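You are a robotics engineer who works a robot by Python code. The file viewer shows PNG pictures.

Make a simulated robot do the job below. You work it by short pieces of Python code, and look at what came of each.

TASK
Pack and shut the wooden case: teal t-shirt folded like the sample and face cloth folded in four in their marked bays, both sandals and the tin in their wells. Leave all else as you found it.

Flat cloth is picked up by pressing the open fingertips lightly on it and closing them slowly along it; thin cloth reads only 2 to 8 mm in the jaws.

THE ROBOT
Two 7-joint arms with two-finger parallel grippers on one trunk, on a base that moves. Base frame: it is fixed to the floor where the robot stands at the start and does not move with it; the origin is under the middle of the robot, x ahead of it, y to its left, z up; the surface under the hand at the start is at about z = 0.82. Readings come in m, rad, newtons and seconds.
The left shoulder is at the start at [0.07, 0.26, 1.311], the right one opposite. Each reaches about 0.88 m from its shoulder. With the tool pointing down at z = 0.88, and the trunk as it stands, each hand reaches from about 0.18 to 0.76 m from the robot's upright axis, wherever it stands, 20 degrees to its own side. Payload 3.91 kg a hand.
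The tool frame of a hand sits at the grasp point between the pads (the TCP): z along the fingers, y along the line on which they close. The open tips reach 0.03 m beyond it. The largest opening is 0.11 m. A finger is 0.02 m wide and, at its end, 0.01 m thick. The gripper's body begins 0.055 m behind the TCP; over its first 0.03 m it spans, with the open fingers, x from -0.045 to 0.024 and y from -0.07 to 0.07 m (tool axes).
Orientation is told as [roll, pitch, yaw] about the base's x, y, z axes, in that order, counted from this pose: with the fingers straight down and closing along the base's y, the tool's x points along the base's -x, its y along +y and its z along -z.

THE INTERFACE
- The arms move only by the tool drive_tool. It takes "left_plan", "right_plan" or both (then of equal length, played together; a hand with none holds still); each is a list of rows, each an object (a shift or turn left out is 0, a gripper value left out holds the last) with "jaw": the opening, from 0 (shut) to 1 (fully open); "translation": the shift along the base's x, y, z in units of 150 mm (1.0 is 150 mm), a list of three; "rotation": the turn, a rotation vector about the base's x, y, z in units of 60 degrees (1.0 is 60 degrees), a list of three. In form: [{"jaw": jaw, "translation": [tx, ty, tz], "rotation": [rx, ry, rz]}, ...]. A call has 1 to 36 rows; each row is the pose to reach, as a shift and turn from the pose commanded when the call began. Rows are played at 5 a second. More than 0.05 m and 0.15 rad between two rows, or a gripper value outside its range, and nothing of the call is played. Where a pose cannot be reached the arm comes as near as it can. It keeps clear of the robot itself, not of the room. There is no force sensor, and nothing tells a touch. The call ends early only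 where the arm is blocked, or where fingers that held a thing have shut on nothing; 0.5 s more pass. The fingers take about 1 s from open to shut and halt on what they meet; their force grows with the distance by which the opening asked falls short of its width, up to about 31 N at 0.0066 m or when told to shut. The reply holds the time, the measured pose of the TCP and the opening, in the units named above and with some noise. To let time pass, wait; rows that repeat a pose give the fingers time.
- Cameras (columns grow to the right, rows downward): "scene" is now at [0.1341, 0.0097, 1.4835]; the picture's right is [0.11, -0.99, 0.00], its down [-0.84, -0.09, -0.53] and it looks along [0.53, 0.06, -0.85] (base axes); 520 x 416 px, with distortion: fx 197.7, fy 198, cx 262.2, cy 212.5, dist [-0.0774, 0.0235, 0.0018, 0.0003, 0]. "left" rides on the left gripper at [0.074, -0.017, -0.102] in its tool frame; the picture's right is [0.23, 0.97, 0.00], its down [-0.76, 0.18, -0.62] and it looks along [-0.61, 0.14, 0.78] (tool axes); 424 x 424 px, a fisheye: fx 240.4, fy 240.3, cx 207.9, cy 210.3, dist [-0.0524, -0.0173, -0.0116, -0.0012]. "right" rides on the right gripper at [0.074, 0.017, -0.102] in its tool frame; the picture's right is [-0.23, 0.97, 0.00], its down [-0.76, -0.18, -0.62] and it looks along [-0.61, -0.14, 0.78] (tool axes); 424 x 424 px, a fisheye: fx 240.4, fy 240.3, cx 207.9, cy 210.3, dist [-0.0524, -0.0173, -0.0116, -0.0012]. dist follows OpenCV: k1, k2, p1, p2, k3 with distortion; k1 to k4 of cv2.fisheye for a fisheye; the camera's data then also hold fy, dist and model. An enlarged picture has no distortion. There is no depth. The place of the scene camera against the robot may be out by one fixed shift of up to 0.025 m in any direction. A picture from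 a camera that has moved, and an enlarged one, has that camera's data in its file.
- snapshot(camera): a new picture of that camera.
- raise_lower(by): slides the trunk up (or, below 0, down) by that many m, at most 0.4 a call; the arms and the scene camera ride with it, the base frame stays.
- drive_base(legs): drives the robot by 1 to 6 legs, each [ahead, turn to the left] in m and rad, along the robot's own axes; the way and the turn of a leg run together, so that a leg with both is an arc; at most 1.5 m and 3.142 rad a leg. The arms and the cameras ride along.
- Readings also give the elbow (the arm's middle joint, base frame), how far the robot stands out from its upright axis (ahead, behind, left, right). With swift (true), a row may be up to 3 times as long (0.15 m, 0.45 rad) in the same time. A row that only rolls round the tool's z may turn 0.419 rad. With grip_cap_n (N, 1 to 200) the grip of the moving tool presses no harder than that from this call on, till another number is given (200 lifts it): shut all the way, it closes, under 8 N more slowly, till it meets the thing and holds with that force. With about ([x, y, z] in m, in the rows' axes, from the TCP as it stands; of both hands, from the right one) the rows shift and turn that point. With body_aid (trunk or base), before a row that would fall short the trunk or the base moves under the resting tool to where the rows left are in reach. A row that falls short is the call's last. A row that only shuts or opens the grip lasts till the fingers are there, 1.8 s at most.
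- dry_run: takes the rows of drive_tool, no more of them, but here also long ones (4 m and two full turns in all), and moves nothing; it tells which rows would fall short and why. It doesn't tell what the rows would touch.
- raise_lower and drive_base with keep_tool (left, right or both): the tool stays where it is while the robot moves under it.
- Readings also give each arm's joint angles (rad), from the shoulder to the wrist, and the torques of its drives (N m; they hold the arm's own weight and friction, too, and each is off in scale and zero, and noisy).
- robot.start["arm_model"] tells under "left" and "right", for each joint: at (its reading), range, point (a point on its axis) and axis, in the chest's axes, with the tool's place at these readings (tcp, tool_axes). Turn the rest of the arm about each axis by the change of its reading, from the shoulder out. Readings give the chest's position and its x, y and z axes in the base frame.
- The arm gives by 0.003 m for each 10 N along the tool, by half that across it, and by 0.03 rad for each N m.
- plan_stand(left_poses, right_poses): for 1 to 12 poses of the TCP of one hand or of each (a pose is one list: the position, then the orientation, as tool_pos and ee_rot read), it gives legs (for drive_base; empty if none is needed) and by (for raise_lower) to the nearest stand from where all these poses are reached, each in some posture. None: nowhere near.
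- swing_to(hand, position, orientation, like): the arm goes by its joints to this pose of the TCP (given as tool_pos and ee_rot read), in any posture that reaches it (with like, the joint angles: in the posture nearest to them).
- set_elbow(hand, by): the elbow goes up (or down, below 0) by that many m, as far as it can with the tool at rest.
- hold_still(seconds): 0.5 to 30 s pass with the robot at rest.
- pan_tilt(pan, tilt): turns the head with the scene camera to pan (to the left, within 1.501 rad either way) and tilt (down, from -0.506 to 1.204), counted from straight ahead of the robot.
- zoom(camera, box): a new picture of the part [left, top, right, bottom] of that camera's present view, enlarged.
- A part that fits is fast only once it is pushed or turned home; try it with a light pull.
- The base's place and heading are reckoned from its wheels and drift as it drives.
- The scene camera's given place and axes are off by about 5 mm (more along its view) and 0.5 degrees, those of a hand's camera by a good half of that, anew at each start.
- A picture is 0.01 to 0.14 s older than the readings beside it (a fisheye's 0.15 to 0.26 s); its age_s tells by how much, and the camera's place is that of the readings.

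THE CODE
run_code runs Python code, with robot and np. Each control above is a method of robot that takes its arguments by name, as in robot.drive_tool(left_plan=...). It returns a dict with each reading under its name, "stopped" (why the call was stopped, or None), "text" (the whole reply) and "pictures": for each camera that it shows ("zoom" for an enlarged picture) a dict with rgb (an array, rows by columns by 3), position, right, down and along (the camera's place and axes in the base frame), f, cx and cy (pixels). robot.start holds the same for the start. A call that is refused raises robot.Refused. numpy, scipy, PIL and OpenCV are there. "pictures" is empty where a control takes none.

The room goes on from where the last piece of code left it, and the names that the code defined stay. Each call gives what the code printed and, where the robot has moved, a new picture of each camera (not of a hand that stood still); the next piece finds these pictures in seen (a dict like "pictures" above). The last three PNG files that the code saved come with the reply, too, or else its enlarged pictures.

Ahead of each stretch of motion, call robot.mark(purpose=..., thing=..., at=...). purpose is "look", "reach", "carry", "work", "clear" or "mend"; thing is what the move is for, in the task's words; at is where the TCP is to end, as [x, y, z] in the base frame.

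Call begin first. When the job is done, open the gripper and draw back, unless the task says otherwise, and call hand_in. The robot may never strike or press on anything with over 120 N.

Request:
begin()

```text
The code runs in /workdir/runs/start0.
time: 0.0
left_tool_pos: [0.4998, 0.3891, 1.0087]
left_ee_rot: [0.0, 0.0, 0.0]
left_width: 0.11
left_joint angles: [1.777, 0.878, -2.047, 1.789, -1.234, 0.061, 2.461]
left_joint torques: [18.64, -1.73, 7.15, -0.64, 0.13, 0.05, 0.05]
left_elbow: [0.33, 0.534, 1.351]
right_tool_pos: [0.4571, 0.0149, 1.0791]
right_ee_rot: [0.0, 0.002, -0.002]
right_width: 0.11
right_joint angles: [2.07, -0.131, -2.154, 1.768, -0.845, 0.37, -2.824]
right_joint torques: [27.21, 6.4, 7.31, -4.13, 0.2, 0.0, 0.03]
right_elbow: [0.405, -0.185, 1.474]
trunk travel left (down, up): [-0.821, 0.119]
robot x, y, heading: [0.0008, 0.0006, -0.0]
stands out: [0.55, 0.28, 0.62, 0.32]
chest position: [0.0002, 0.0003, 1.311]
chest axes: [[1.0, 0.0, -0.0002], [0.0, 1.0, -0.0002], [0.0002, 0.0002, 1.0]]
head pan, tilt: [0.112, 1.009]
at 0 s; pictures: scene, right, left
```

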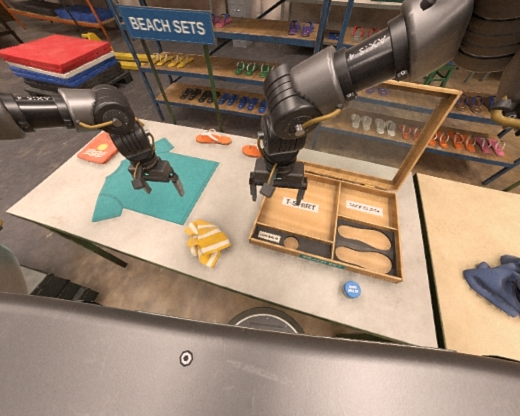

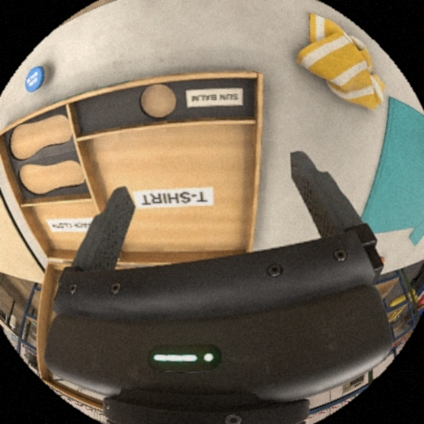

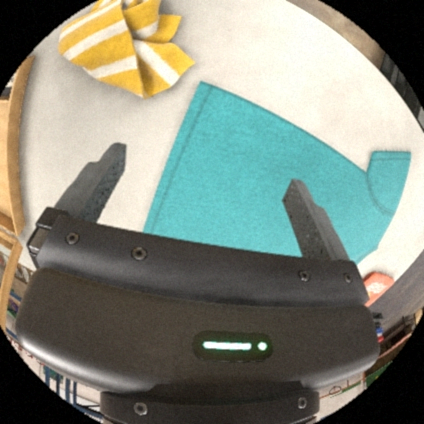

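```python
from PIL import Image
print(robot.start.keys())
for k,v in robot.start['pictures'].items():
    print(k,{a:b for a,b in v.items() if a!='rgb'})
print(robot.start['arm_model'])
def save(p,name,s=1):
    im=Image.fromarray(p['rgb'] if isinstance(p,dict) else p)
    if s!=1: im=im.resize((int(im.width*s),int(im.height*s)),Image.BICUBIC)
    im.save(name)
Z={}
for n,b in dict(a=[50,110,190,230],b=[150,110,290,280],c=[240,140,420,310]).items():
    r=robot.zoom(camera='scene',box=b)
    Z[n]=r['pictures']['zoom']; print({a:b for a,b in Z[n].items() if a!='rgb'}, Z[n]['rgb'].shape)
```

```text
dict_keys(['stopped', 'text', 'time', 'left_tool_pos', 'left_ee_rot', 'left_width', 'left_joint angles', 'left_joint torques', 'left_elbow', 'right_tool_pos', 'right_ee_rot', 'right_width', 'right_joint angles', 'right_joint torques', 'right_elbow', 'trunk travel left (down, up)', 'robot x, y, heading', 'stands out', 'chest position', 'chest axes', 'head pan, tilt', 'pictures', 'arm_model'])
scene {'position': array([0.1341, 0.0097, 1.4835]), 'right': array([ 1.120e-01, -9.937e-01,  2.000e-04]), 'down': array([-0.8408, -0.0949, -0.5329]), 'along': array([ 0.5296,  0.0595, -0.8462]), 'f': 197.7, 'cx': 262.2, 'cy': 212.5, 'fy': 198.0, 'dist': array([-0.0774,  0.0235,  0.0018,  0.0003,  0.    ]), 'model': 'radial', 'age_s': 0.04}
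right {'position': array([0.3839, 0.0319, 1.1827]), 'right': array([ 0.2298,  0.9732, -0.0024]), 'down': array([ 0.7622, -0.1784,  0.6223]), 'along': array([ 0.6052, -0.1448, -0.7828]), 'f': 240.4, 'cx': 207.9, 'cy': 210.3, 'fy': 240.3, 'dist': array([-0.0524, -0.0173, -0.0116, -0.0012]), 'model': 'fisheye', 'age_s': 0.17}
left {'position': array([0.4263, 0.3715, 1.1105]), 'right': array([-0.2268,  0.974 , -0.0022]), 'down': array([0.7612, 0.1787, 0.6234]), 'along': array([ 0.6076,  0.1397, -0.7819]), 'f': 240.4, 'cx': 207.9, 'cy': 210.3, 'fy': 240.3, 'dist': array([-0.0524, -0.0173, -0.0116, -0.0012]), 'model': 'fisheye', 'age_s': 0.194}
{'left': {'at': [1.77692, 0.8779, -2.0471, 1.78861, -1.2336, 0.06056, 2.46126], 'range': [[-1.15192, 2.96706], [-0.40143, 2.56563], [-2.56563, 2.56563], [0.03491, 2.51327], [-1.46608, 1.46608], [-2.00713, 2.00713], [-3.00197, 3.00197]], 'point': [[0.0698, 0.1875, 0.0001], [0.0698, 0.2598, 0.0001], [0.1407, 0.3472, 0.015], [0.33, 0.5334, 0.0401], [0.4956, 0.3857, -0.0345], [0.4993, 0.3886, -0.1119], [0.4993, 0.3886, -0.1669]], 'axis': [[0.0, -1.0, -0.0002], [-0.2048, -0.0002, 0.9788], [-0.6253, -0.7693, -0.131], [-0.1633, 0.2931, -0.942], [-0.7754, -0.6285, -0.0611], [-0.6296, 0.7769, -0.0002], [-0.0006, -0.0002, 1.0]], 'slides': [False, False, False, False, False, False, False], 'tcp': [0.4994, 0.3887, -0.3019], 'tool_axes': [[-1.0, -0.0008, -0.0006], [-0.0008, 1.0, 0.0002], [0.0006, 0.0002, -1.0]]}, 'right': {'at': [2.06961, -0.1302, -2.15443, 1.76872, -0.84544, 0.36984, -2.82377], 'range': [[-1.15192, 2.96706], [-0.40143, 2.56563], [-2.56563, 2.56563], [0.03491, 2.51327], [-1.46608, 1.46608], [-2.00713, 2.00713], [-3.00197, 3.00197]], 'point': [[0.0698, -0.1881, 0.0], [0.0698, -0.2605, 0.0], [0.1686, -0.2457, 0.0539], [0.4044, -0.1857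, 0.163], [0.4305, 0.0057, 0.0306], [0.4571, 0.0144, -0.0417], [0.457, 0.0144, -0.0967]], 'axis': [[0.0, -1.0, -0.0002], [0.4786, 0.0002, -0.8781], [0.8706, 0.1297, 0.4745], [-0.4622, 0.5462, 0.6986], [0.8868, 0.2899, 0.36], [-0.311, 0.9504, 0.0007], [-0.0018, 0.0002, -1.0]], 'slides': [False, False, False, False, False, False, False], 'tcp': [0.4567, 0.0144, -0.2317], 'tool_axes': [[-1.0, 0.0015, 0.0018], [0.0015, 1.0, 0.0001], [-0.0018, 0.0002, -1.0]]}}
{'position': array([0.1341, 0.0097, 1.4835]), 'right': array([ 1.120e-01, -9.937e-01,  2.000e-04]), 'down': array([-0.8408, -0.0949, -0.5329]), 'along': array([ 0.5296,  0.0595, -0.8462]), 'f': 642.7, 'cx': 748.2, 'cy': 358.3, 'age_s': 0.04} (417, 520, 3)
{'position': array([0.1341, 0.0097, 1.4835]), 'right': array([ 1.120e-01, -9.937e-01,  2.000e-04]), 'down': array([-0.8408, -0.0949, -0.5329]), 'along': array([ 0.5296,  0.0595, -0.8462]), 'f': 467.5, 'cx': 364.8, 'cy': 253.3, 'age_s': 0.04} (417, 520, 3)
{'position': array([0.1341, 0.0097, 1.4835]), 'right': array([ 1.120e-01, -9.937e-01,  2.000e-04]), 'down': array([-0.8408, -0.0949, -0.5329]), 'along': array([ 0.5296,  0.0595, -0.8462]), 'f': 461.7, 'cx': 92.3, 'cy': 178.5, 'age_s': 0.04} (417, 520, 3)
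at 0 s; pictures: 002_zoom.png, 003_zoom.png, 004_zoom.png
```

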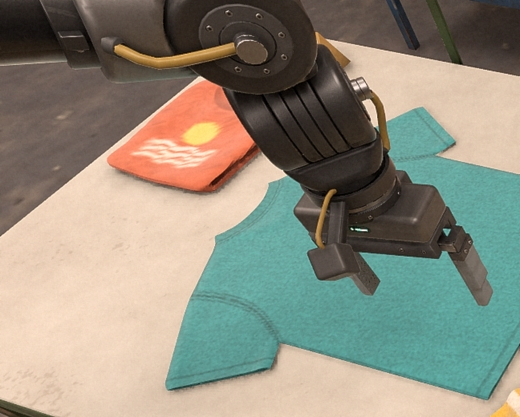

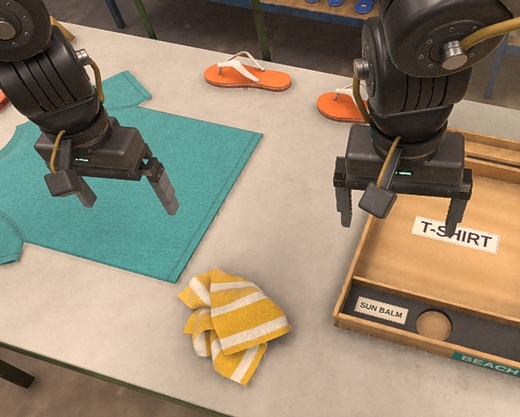

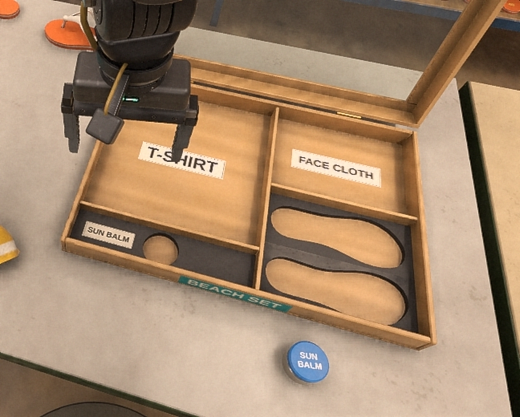

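```python
import cv2, time
from scipy.spatial.transform import Rotation as Rot
from PIL import ImageDraw
np.set_printoptions(precision=4,suppress=True,linewidth=160)
def camR(p): return np.array([p['right'],p['down'],p['along']],float)
def proj(p,X):
    X=np.atleast_2d(np.asarray(X,float)); c=(X-np.array(p['position']))@camR(p).T
    fx=p['f'];fy=p.get('fy',fx);m=p.get('model')
    if m=='fisheye':
        r=np.hypot(c[:,0],c[:,1])+1e-12; th=np.arctan2(r,c[:,2]);k=p['dist']
        td=th*(1+k[0]*th**2+k[1]*th**4+k[2]*th**6+k[3]*th**8)
        x=c[:,0]/r*td;y=c[:,1]/r*td
        bad=th>1.3
    else:
        x=c[:,0]/c[:,2];y=c[:,1]/c[:,2]; bad=c[:,2]<=0.01
        if m=='radial':
            k1,k2,p1,p2,k3=p['dist'];r2=x*x+y*y;g=1+k1*r2+k2*r2**2+k3*r2**3
            x,y=x*g+2*p1*x*y+p2*(r2+2*x*x),y*g+p1*(r2+2*y*y)+2*p2*x*y
    uv=np.c_[fx*x+p['cx'],fy*y+p['cy']]; uv[bad]=-1e4
    return uv
def ray(p,uv):
    uv=np.atleast_2d(np.asarray(uv,float));fx=p['f'];fy=p.get('fy',fx);m=p.get('model')
    x=(uv[:,0]-p['cx'])/fx;y=(uv[:,1]-p['cy'])/fy
    if m=='fisheye':
        td=np.hypot(x,y)+1e-12;th=td.copy();k=p['dist']
        for i in range(30): th=td/(1+k[0]*th**2+k[1]*th**4+k[2]*th**6+k[3]*th**8)
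        d=np.c_[x/td*np.sin(th),y/td*np.sin(th),np.cos(th)]
    else:
        if m=='radial':
            K=np.array([[fx,0,p['cx']],[0,fy,p['cy']],[0,0,1.]])
            q=cv2.undistortPointsIter(uv.reshape(-1,1,2),K,np.array(p['dist'],float),None,None,(3,50,1e-9)).reshape(-1,2);x,y=q[:,0],q[:,1]
        d=np.c_[x,y,np.ones_like(x)]
    d=d@np.linalg.inv(camR(p)).T
    return d/np.linalg.norm(d,axis=1)[:,None]
def hit(p,uv,z):
    d=ray(p,uv);o=np.array(p['position']);t=(z-o[2])/d[:,2]
    return o+d*t[:,None]
def tri(obs):
    A=np.zeros((3,3));b=np.zeros(3)
    for p,uv in obs:
        d=ray(p,uv)[0];M=np.eye(3)-np.outer(d,d);A+=M;b+=M@np.array(p['position'])
    X=np.linalg.solve(A,b)
    return X,[float(np.linalg.norm(np.cross(ray(p,uv)[0],X-np.array(p['position'])))) for p,uv in obs]
def ortho(ps,xr,yr,z,res=0.001,name=None,grid=0.05,pts=None):
    if isinstance(ps,dict): ps=[ps]
    xs=np.arange(xr[1],xr[0],-res);ys=np.arange(yr[1],yr[0],-res)
    Y,X=np.meshgrid(ys,xs);P=np.c_[X.ravel(),Y.ravel(),np.full(X.size,z)]
    out=np.zeros(X.shape+(3,),np.uint8)
    for p in ps:
        uv=proj(p,P).astype(np.float32);u=uv[:,0].reshape(X.shape);v=uv[:,1].reshape(X.shape)
        h,w=p['rgb'].shape[:2];ok=(u>=0)&(u<=w-1)&(v>=0)&(v<=h-1)
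        im=cv2.remap(np.ascontiguousarray(p['rgb']),u,v,cv2.INTER_CUBIC);out[ok]=im[ok]
    if name:
        im=Image.fromarray(out);d=ImageDraw.Draw(im,'RGBA')
        if grid:
            for x in np.arange(np.ceil(xr[0]/grid)*grid,xr[1],grid):
                v=(xr[1]-x)/res;d.line([0,v,im.width,v],fill=(0,0,255,50));d.text((1,v-10),'%.2f'%x,fill=(255,0,0,255))
            for y in np.arange(np.ceil(yr[0]/grid)*grid,yr[1],grid):
                u=(yr[1]-y)/res;d.line([u,0,u,im.height],fill=(0,0,255,50));d.text((u+1,1),'%.2f'%y,fill=(255,0,0,255))
        if pts is not None:
            for q in pts:
                u=(yr[1]-q[1])/res;v=(xr[1]-q[0])/res;d.ellipse([u-3,v-3,u+3,v+3],outline=(255,0,255,255))
        im.save(name)
    return out
def zoom(cam,b): return robot.zoom(camera=cam,box=[int(x) for x in b])['pictures']['zoom']
S0=robot.start['pictures']
tiles=[]
for u in range(0,440,75):
    for v in (90,150,210,270):
        tiles.append(zoom('scene',[u,v,u+88,v+70]))
T0=tiles
ortho([S0['scene']]+tiles,(0.15,1.15),(-0.6,1.15),0.82,0.00125,'map0.png',0.1)
Z['s']=zoom('scene',[66,120,136,176]);save(Z['s'],'s.png',2)
Z['l']=zoom('scene',[340,60,480,200]);save(Z['l'],'l.png',2)
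```

```text
at 0 s; pictures: map0.png, s.png, l.png
```

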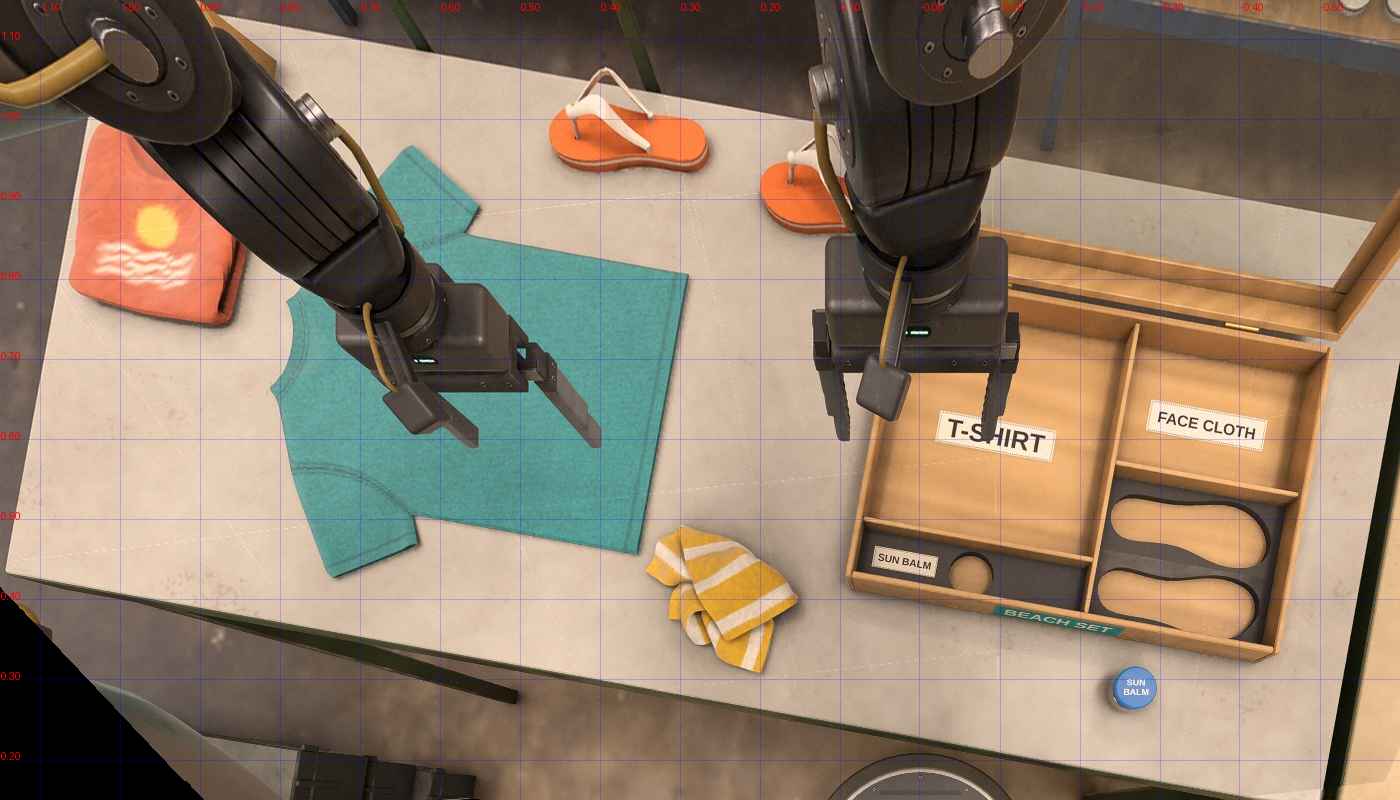

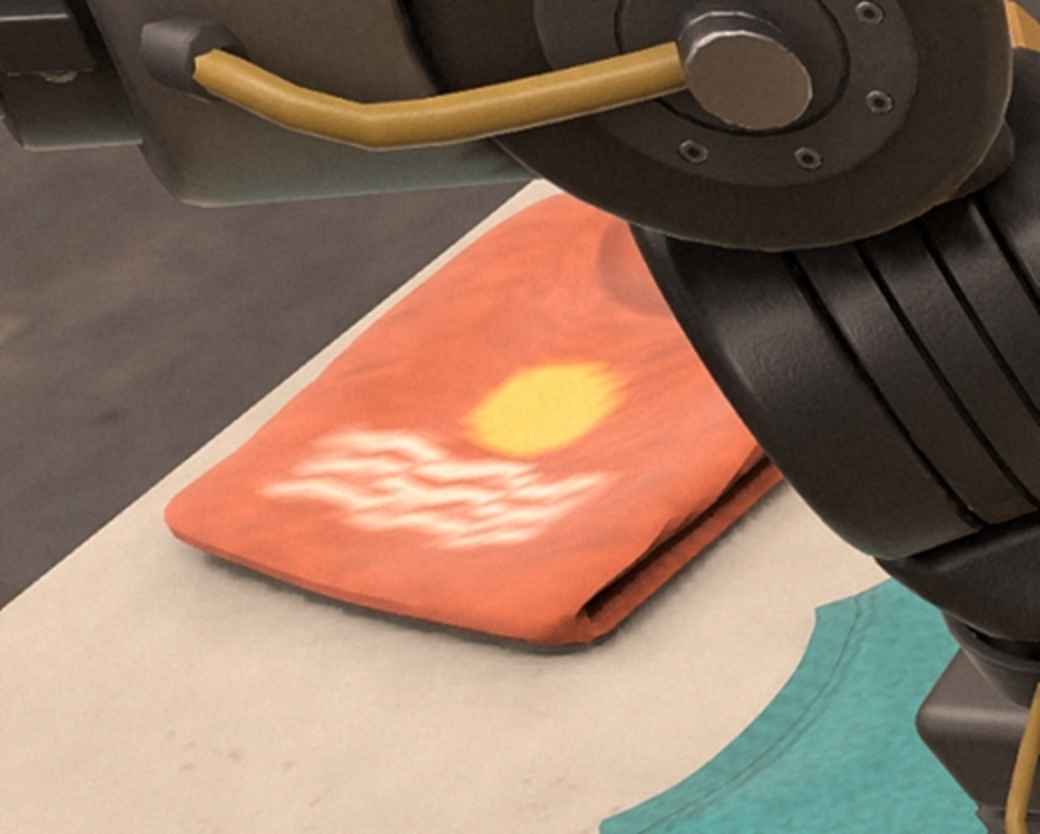

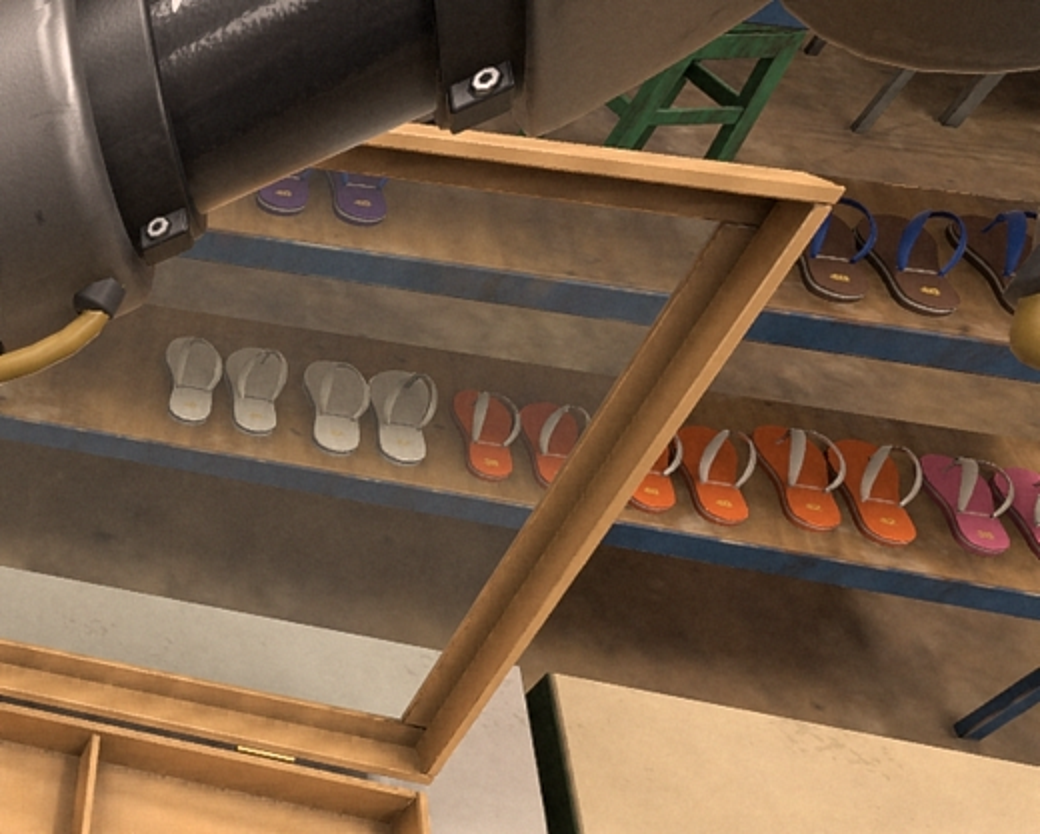

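```python
robot.mark(purpose='look',thing='floor on the way to the teal t-shirt',at=[0.5,0.389,1.009])
r=robot.pan_tilt(pan=1.15,tilt=0.95)
print(r['text'])
S1=robot.snapshot(camera='scene')['pictures']['scene']
save(S1,'s1.png',2)
ortho([S1],(-1.0,1.0),(-0.2,2.0),0.0,0.0025,'floor.png',0.2)
```

```text
time: 1.7
left_tool_pos: [0.4998, 0.3891, 1.0087]
left_ee_rot: [0.0, 0.0, 0.002]
left_width: 0.11
left_joint angles: [1.777, 0.878, -2.047, 1.789, -1.234, 0.061, 2.461]
left_joint torques: [19.02, -1.79, 6.93, -0.28, 0.13, 0.11, 0.07]
left_elbow: [0.33, 0.534, 1.351]
right_tool_pos: [0.4571, 0.0149, 1.0791]
right_ee_rot: [0.0, 0.002, -0.002]
right_width: 0.11
right_joint angles: [2.07, -0.131, -2.154, 1.768, -0.845, 0.37, -2.824]
right_joint torques: [27.07, 6.3, 6.68, -4.17, 0.14, -0.02, -0.01]
right_elbow: [0.405, -0.185, 1.474]
trunk travel left (down, up): [-0.821, 0.119]
robot x, y, heading: [0.0008, 0.0006, -0.0]
stands out: [0.55, 0.28, 0.62, 0.32]
chest position: [0.0002, 0.0003, 1.311]
chest axes: [[1.0, 0.0, -0.0002], [0.0, 1.0, -0.0002], [0.0002, 0.0002, 1.0]]
head pan, tilt: [1.15, 0.948]
at 2 s; pictures: scene, s1.png, floor.png
```

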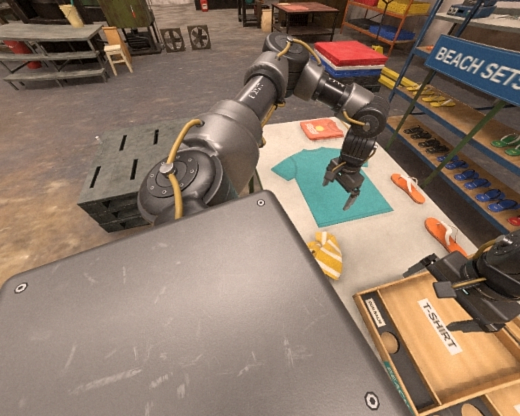

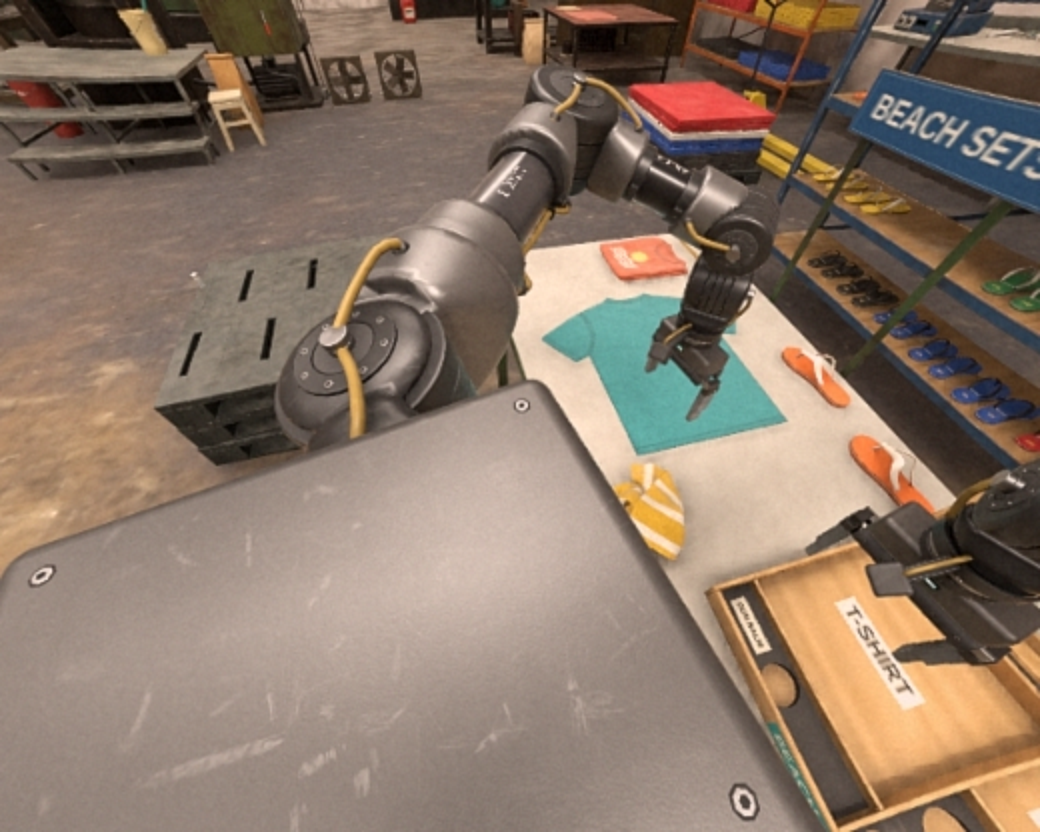

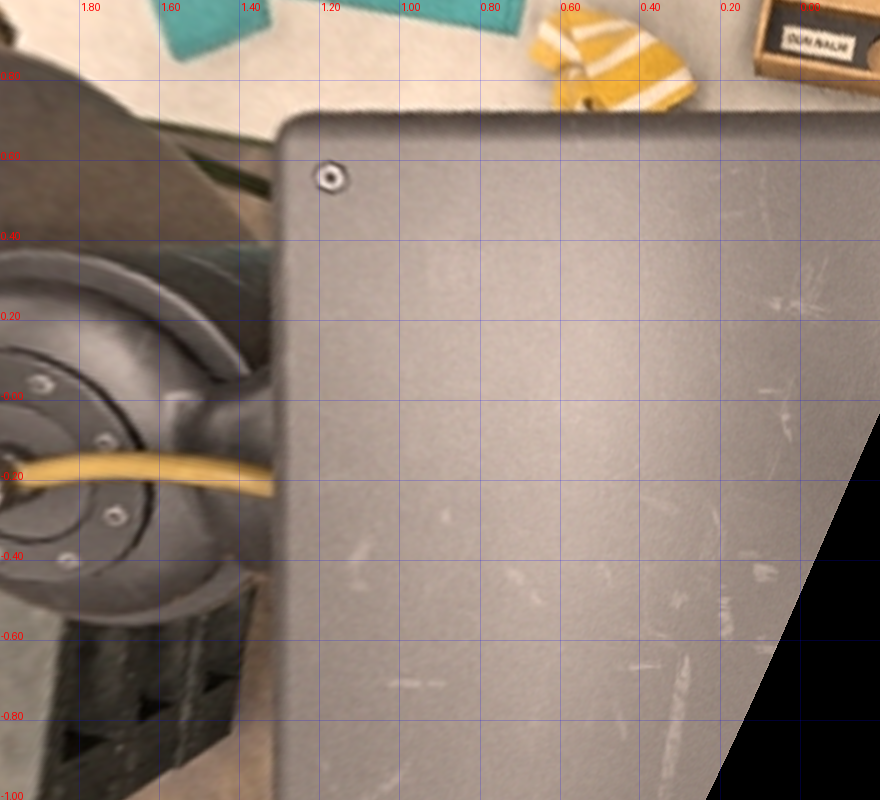

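```python
Z['s1']=zoom('scene',[292,104,362,160]);save(Z['s1'],'s.png',2)
tiles=[]
for u in range(255,470,62):
    for v in (105,155,205,255):
        tiles.append(zoom('scene',[u,v,min(u+75,520),v+60]))
T1=tiles
ortho([S1]+tiles,(0.3,1.2),(0.0,1.2),0.82,0.001,'map1.png',0.1)
Z['sa']=zoom('scene',[380,165,480,265]);save(Z['sa'],'sa.png',2)
```

```text
at 2 s; pictures: s.png, map1.png, sa.png
```

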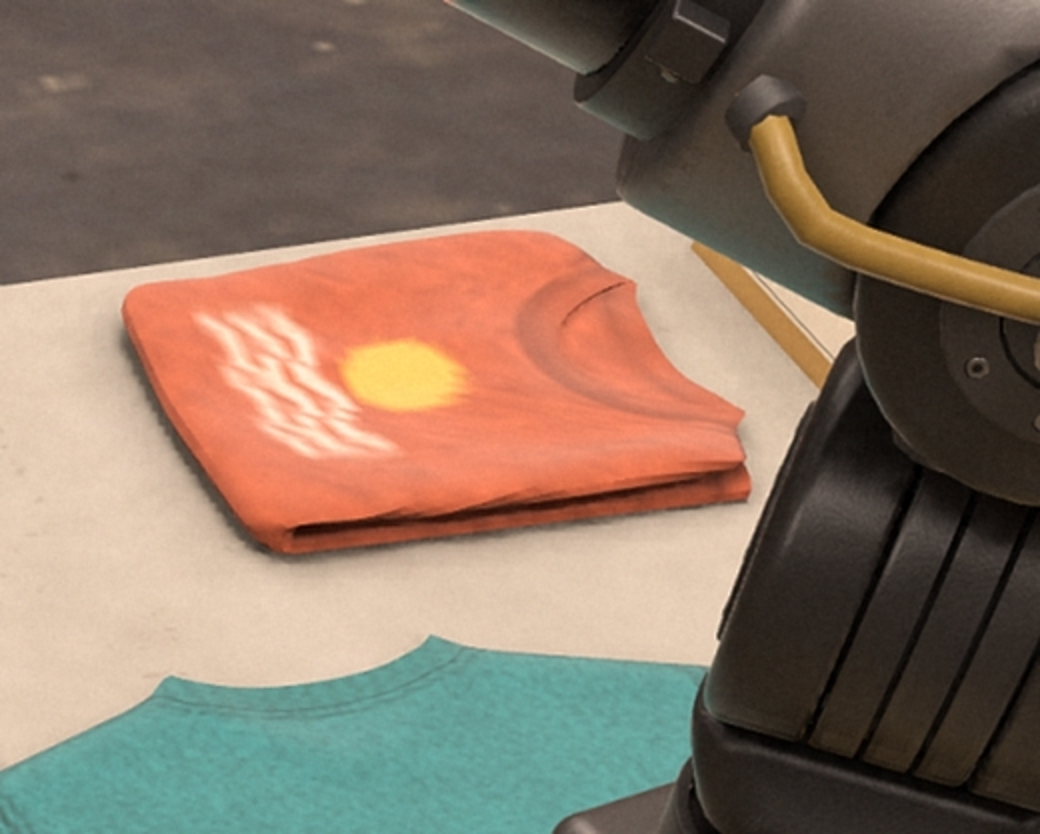

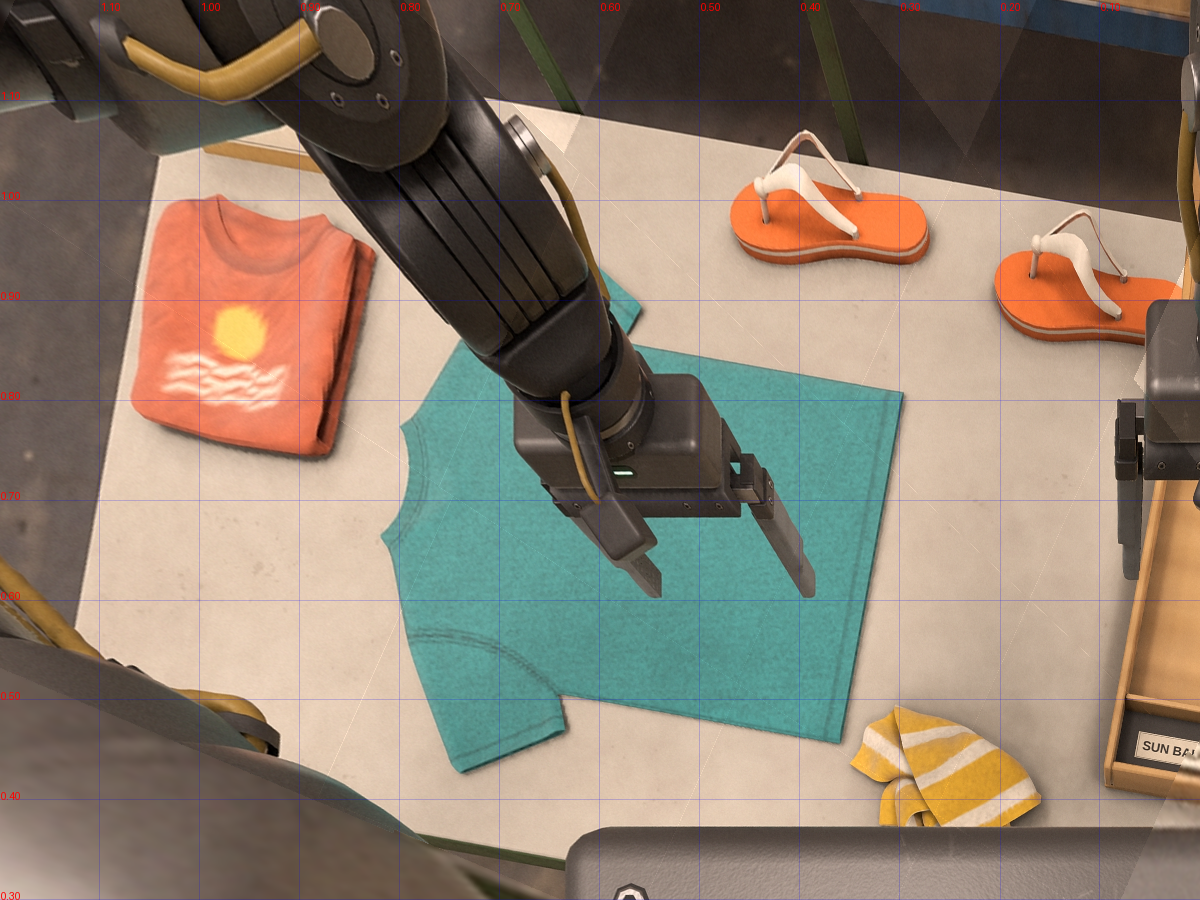

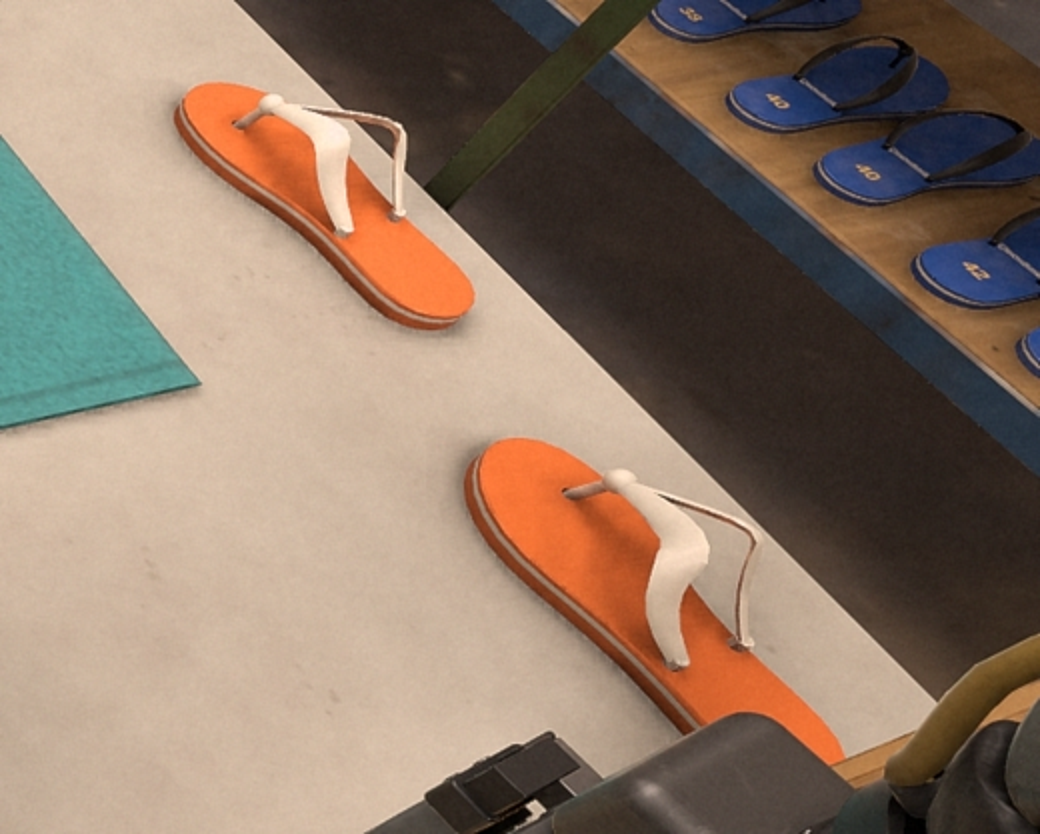

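```python
from scipy.optimize import least_squares
A=np.radians(-10.1); EU=np.array([np.cos(A),np.sin(A),0]); EV=np.array([-np.sin(A),np.cos(A),0]); EZ=np.array([0,0,1.])
RT=np.c_[EU,EV,EZ]
def W(u,v=None,z=None):
    return RT@np.array(u if v is None else [u,v,z],float)
def TF(p): return np.asarray(p,float)@RT
R0=np.diag([-1.,1,-1])
def Rof(rpy): return Rot.from_euler('xyz',rpy).as_matrix()@R0
def rpy(R): return Rot.from_matrix(R@R0.T).as_euler('xyz')
def Rz(d): return Rot.from_rotvec([0,0,np.radians(d)]).as_matrix()
def Rax(ax,d): return Rot.from_rotvec(np.array(ax,float)/np.linalg.norm(ax)*np.radians(d)).as_matrix()
def ori(yaw=0,pv=0,pu=0):
    # table frame: yaw about z, then lean about v (pv>0: fingers point to -u), then about u (pu>0: fingers point to +v)
    return RT@Rax([1,0,0],pu)@Rax([0,1,0],pv)@Rz(yaw)@R0
AM=robot.start['arm_model']
def fk(h,q,pts=False):
    m=AM[h];R=np.eye(3);t=np.zeros(3);P=[]
    for i in range(7):
        p=np.array(m['point'][i]);P.append(R@p+t)
        Ri=Rot.from_rotvec(np.array(m['axis'][i])*(q[i]-m['at'][i])).as_matrix()
        t=t+R@(p-Ri@p);R=R@Ri
    x=R@np.array(m['tcp'])+t;Rt=R@np.array(m['tool_axes']).T
    return (x,Rt,np.array(P)) if pts else (x,Rt)
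def ik(h,p,R,q0,chest,head):
    Rc=Rz(np.degrees(head));pl=Rc.T@(p-chest);Rl=Rc.T@R
    rg=np.array(AM[h]['range']);q0=np.clip(q0,rg[:,0]+.031,rg[:,1]-.031)
    def f(q):
        x,Rt=fk(h,q);return np.r_[x-pl,0.2*Rot.from_matrix(Rt@Rl.T).as_rotvec(),0.002*(q-q0)]
    s=least_squares(f,q0,bounds=(rg[:,0]+.03,rg[:,1]-.03),max_nfev=60)
    return s.x,np.linalg.norm(s.fun[:6])
for cz in (1.311,1.22,1.15):
  for u0 in (0.03,0.08):
    ch=W(u0,0.62,cz)
    for h,pts in (('left',[(0.33,0.76),(0.80,0.76)]),('right',[(0.40,0.46),(0.73,0.46)])):
        for yaw in (90,-90):
            o=[]
            for u,v in pts:
                q=np.array(AM[h]['at']);
                for yy in np.linspace(0,yaw,3): q,e=ik(h,W(u,v,0.85),ori(yy),q,ch,A)
                o.append((np.round(q,2).tolist(),round(e,4)))
            print(cz,u0,h,yaw,o)
```

```text
1.311 0.03 left 90 [([-0.18, 0.06, -0.43, 2.19, -0.06, -1.98, 2.06], np.float64(0.007)), ([1.1, -0.15, -0.08, 0.18, -0.0, -1.12, 1.75], np.float64(0.053))]
1.311 0.03 left -90 [([1.15, 0.31, -1.91, 2.16, -1.41, -0.59, 1.87], np.float64(0.0)), ([1.31, -0.14, -2.54, 0.26, -0.65, 0.63, 0.97], np.float64(0.0654))]
1.311 0.03 right 90 [([1.49, -0.36, -2.54, 2.45, -1.44, -0.83, -2.97], np.float64(0.1375)), ([1.53, -0.15, -2.54, 1.88, -1.44, -1.04, -2.97], np.float64(0.3132))]
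1.311 0.03 right -90 [([1.53, 0.22, -2.39, 2.02, -0.81, -0.36, -1.47], np.float64(0.0)), ([1.31, -0.13, -2.54, 0.31, -0.8, 0.69, -2.24], np.float64(0.0192))]
1.311 0.08 left 90 [([-0.34, -0.03, -0.32, 2.29, -0.34, -1.98, 2.17], np.float64(0.0034)), ([1.09, -0.16, -0.09, 0.18, -0.01, -1.22, 1.77], np.float64(0.018))]
1.311 0.08 left -90 [([1.15, 0.21, -2.04, 2.28, -1.43, -0.67, 2.12], np.float64(0.0)), ([1.31, -0.15, -2.54, 0.3, -0.75, 0.67, 0.94], np.float64(0.0337))]
1.311 0.08 right 90 [([1.44, -0.37, -2.54, 2.48, -1.44, -0.83, -2.97], np.float64(0.1131)), ([1.54, -0.17, -2.54, 1.98, -1.44, -1.0, -2.97], np.float64(0.2857))]
1.311 0.08 right -90 [([1.5, 0.17, -2.42, 2.15, -0.83, -0.5, -1.33], np.float64(0.0)), ([1.38, -0.03, -2.31, 0.61, -0.94, 0.45, -2.28], np.float64(0.0))]
1.22 0.03 left 90 [([0.93, 0.45, -2.13, 2.48, 1.44, -1.98, 2.31], np.float64(0.0388)), ([1.23, -0.16, -0.06, 0.18, -0.01, -1.31, 1.75], np.float64(0.0312))]
1.22 0.03 left -90 [([1.42, 0.25, -1.9, 2.41, -1.44, -0.37, 2.17], np.float64(0.0)), ([1.46, -0.14, -2.54, 0.32, -0.79, 0.74, 0.93], np.float64(0.0487))]
1.22 0.03 right 90 [([1.59, -0.37, -2.54, 2.48, -1.44, -0.83, -2.97], np.float64(0.1195)), ([1.7, -0.18, -2.54, 2.04, -1.44, -0.98, -2.97], np.float64(0.297))]
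1.22 0.03 right -90 [([1.78, 0.2, -2.38, 2.22, -0.82, -0.25, -1.31], np.float64(0.0)), ([1.48, -0.14, -2.54, 0.39, -0.96, 0.8, -2.3], np.float64(0.0039))]
1.22 0.08 left 90 [([0.91, 0.39, -2.23, 2.48, 1.44, -1.98, 2.42], np.float64(0.0414)), ([1.27, -0.13, -0.14, 0.07, -0.39, -1.33, 2.11], np.float64(0.0005))]
1.22 0.08 left -90 [([1.79, -0.19, -2.54, 2.48, -0.66, -0.53, 2.29], np.float64(0.0077)), ([1.48, -0.16, -2.54, 0.37, -0.9, 0.78, 0.89], np.float64(0.0179))]
1.22 0.08 right 90 [([1.51, -0.37, -2.54, 2.48, -1.44, -0.82, -2.97], np.float64(0.1056)), ([1.72, -0.2, -2.54, 2.16, -1.44, -0.95, -2.97], np.float64(0.2686))]
1.22 0.08 right -90 [([1.79, 0.1, -2.45, 2.37, -0.76, -0.39, -1.15], np.float64(0.0)), ([1.61, 0.06, -2.3, 0.95, -0.97, 0.44, -2.13], np.float64(0.0))]
1.15 0.03 left 90 [([0.99, 0.43, -2.1, 2.48, 1.44, -1.98, 2.31], np.float64(0.0868)), ([1.33, -0.16, -0.04, 0.18, -0.01, -1.44, 1.75], np.float64(0.0205))]
1.15 0.03 left -90 [([2.11, -0.11, -2.54, 2.48, -0.48, -0.26, 2.13], np.float64(0.006)), ([1.58, -0.14, -2.54, 0.37, -0.88, 0.81, 0.9], np.float64(0.0421))]
1.15 0.03 right 90 [([1.67, -0.37, -2.51, 2.48, -1.44, -0.78, -2.97], np.float64(0.138)), ([1.83, -0.2, -2.54, 2.16, -1.44, -0.96, -2.97], np.float64(0.2901))]
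1.15 0.03 right -90 [([1.99, 0.21, -2.35, 2.33, -0.79, -0.11, -1.24], np.float64(0.0)), ([1.6, -0.14, -2.49, 0.4, -1.12, 0.84, -2.4], np.float64(0.0))]
1.15 0.08 left 90 [([0.96, 0.36, -2.2, 2.48, 1.44, -1.98, 2.42], np.float64(0.1016)), ([1.39, -0.1, -0.14, 0.06, -0.77, -1.4, 2.45], np.float64(0.0003))]
1.15 0.08 left -90 [([2.1, -0.24, -2.54, 2.48, -0.42, -0.2, 2.23], np.float64(0.0352)), ([1.61, -0.16, -2.54, 0.43, -1.0, 0.85, 0.86], np.float64(0.0121))]
1.15 0.08 right 90 [([1.66, -0.37, -2.32, 2.48, -1.44, -0.5, -2.97], np.float64(0.1339)), ([1.85, -0.23, -2.54, 2.27, -1.44, -0.93, -2.97], np.float64(0.2613))]
1.15 0.08 right -90 [([2.08, 0.03, -2.52, 2.48, -0.57, -0.26, -1.09], np.float64(0.0)), ([1.77, 0.08, -2.32, 1.07, -0.99, 0.51, -2.07], np.float64(0.0))]
at 2 s; pictures: none, as the robot has not moved
```

```python
ST={}
def upd(r):
    ST.update({k:v for k,v in r.items() if k not in('pictures','text')}); return r
def brief():
    for h in('left','right'):
        print(h,'uvz',TF(ST[h+'_tool_pos']),'rpy',np.round(np.degrees(rpy(RT.T@Rof(ST[h+'_ee_rot']))),1),'w',ST[h+'_width'],'q',ST[h+'_joint angles'],'tq',ST[h+'_joint torques'])
    b=ST['robot x, y, heading'];print('base uv',TF([b[0],b[1],0])[:2],'head',round(np.degrees(b[2]-A),2),'chest z',ST['chest position'][2],'t',ST['time'],'stopped',ST['stopped'])
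g=W(0.01,0.56,0);th=np.arctan2(g[1],g[0]);d=np.hypot(g[0],g[1])
robot.mark(purpose='reach',thing='teal t-shirt',at=W(0.51,0.95,1.009).tolist())
r=upd(robot.drive_base(legs=[[0,float(th)],[float(d),0],[0,float(A-th)]]));print(r['text'])
r=upd(robot.pan_tilt(pan=0.1,tilt=0.95));brief()
```

```text
time: 12.6
left_tool_pos: [0.6751, 0.8667, 1.009]
left_ee_rot: [0.0, 0.0, -0.171]
left_width: 0.11
left_joint angles: [1.775, 0.88, -2.042, 1.789, -1.237, 0.059, 2.461]
left_joint torques: [18.38, -1.72, 6.68, -0.53, 0.12, 0.07, 0.06]
left_elbow: [0.532, 1.039, 1.351]
right_tool_pos: [0.5695, 0.5054, 1.0791]
right_ee_rot: [0.0, 0.002, -0.173]
right_width: 0.11
right_joint angles: [2.07, -0.131, -2.154, 1.768, -0.846, 0.37, -2.824]
right_joint torques: [26.88, 7.18, 6.85, -3.82, 0.19, -0.04, 0.05]
right_elbow: [0.484, 0.317, 1.474]
trunk travel left (down, up): [-0.821, 0.119]
robot x, y, heading: [0.1183, 0.5659, -0.172]
stands out: [0.55, 0.28, 0.62, 0.32]
chest position: [0.1168, 0.5684, 1.311]
chest axes: [[0.9854, -0.1704, -0.0003], [0.1704, 0.9854, 0.0001], [0.0003, -0.0001, 1.0]]
head pan, tilt: [1.15, 0.948]
left uvz [0.5125 0.9719 1.0089] rpy [0.  0.  0.3] w 0.11 q [1.775, 0.88, -2.042, 1.789, -1.237, 0.059, 2.461] tq [18.82, -2.01, 7.23, -0.41, 0.06, 0.06, 0.12]
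right uvz [0.472  0.5977 1.0792] rpy [-0.   0.1  0.2] w 0.11 q [2.07, -0.131, -2.154, 1.768, -0.846, 0.37, -2.824] tq [27.25, 6.22, 7.3, -3.7, 0.15, 0.06, -0.02]
base uv [0.0172 0.5779] head 0.25 chest z 1.311 t 14.3 stopped None
at 14 s; pictures: scene, right, left
```

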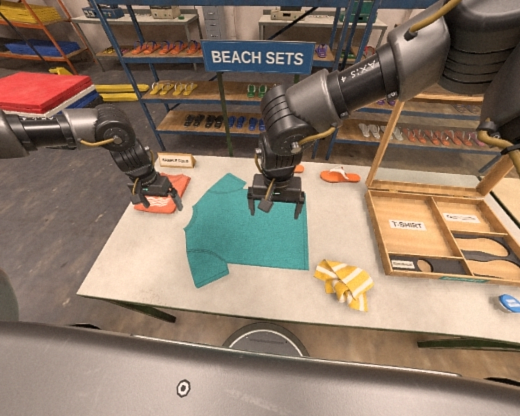

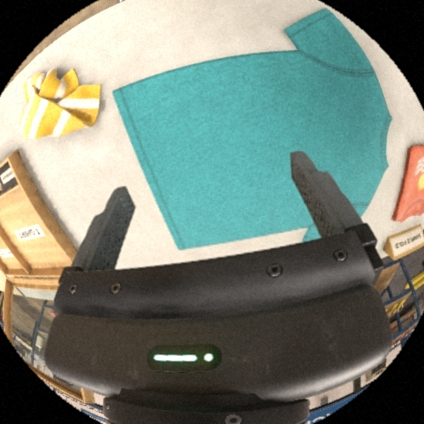

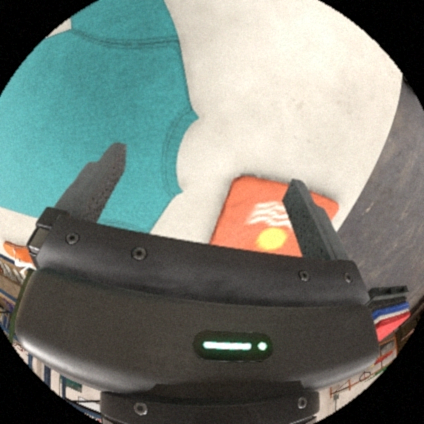

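```python
SOFF=np.zeros(3)
def tocam(p):
    q=dict(p)
    for k in('position','right','down','along'): q[k]=TF(p[k])
    return q
def snap(cam):
    p=tocam(robot.snapshot(camera=cam)['pictures'][cam])
    if cam=='scene': p['position']=p['position']+soff()
    return p
def soff():
    return Rz(np.degrees(ST['robot x, y, heading'][2]-A))@SOFF
def zm(cam,b):
    p=tocam(zoom(cam,b))
    if cam=='scene': p['position']=p['position']+soff()
    return p
def cover(cam,ur,vr,z,size=80,base=None):
    p=base or snap(cam);h,w=p['rgb'].shape[:2]
    U,V=np.meshgrid(np.linspace(*ur,25),np.linspace(*vr,25));uv=proj(p,np.c_[U.ravel(),V.ravel(),np.full(U.size,z)])
    ok=(uv[:,0]>=0)&(uv[:,0]<w)&(uv[:,1]>=0)&(uv[:,1]<h);uv=uv[ok];out=[p]
    sy=size*h/w;st=0.8
    cells=set((int(a//(size*st)),int(b//(sy*st))) for a,b in uv)
    for i,j in sorted(cells):
        l=np.clip(i*size*st-size*.1,0,w-size);t=np.clip(j*sy*st-sy*.1,0,h-sy)
        try: out.append(zm(cam,[l,t,l+size,t+sy]))
        except robot.Refused as e: pass
    return out
def mapit(cam,ur,vr,z,name,res=0.0008,size=None,grid=0.05,pts=None):
    ps=cover(cam,ur,vr,z,size or (85 if cam=='scene' else 130));ortho(ps,ur,vr,z,res,name,grid,pts);return ps
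Ms=mapit('scene',(0.2,1.0),(0.2,1.2),0.82,'ms.png',0.001)
Mr=mapit('right',(0.2,1.0),(0.2,1.2),0.82,'mr.png',0.001)
Ml=mapit('left',(0.2,1.0),(0.2,1.2),0.82,'ml.png',0.001)
print(Ms[0]['position'],Mr[0]['position'],Ml[0]['position'])
```

```text
[0.1541 0.5901 1.4887] [0.3988 0.6146 1.1828] [0.4393 0.9539 1.1108]
at 14 s; pictures: ms.png, mr.png, ml.png
```

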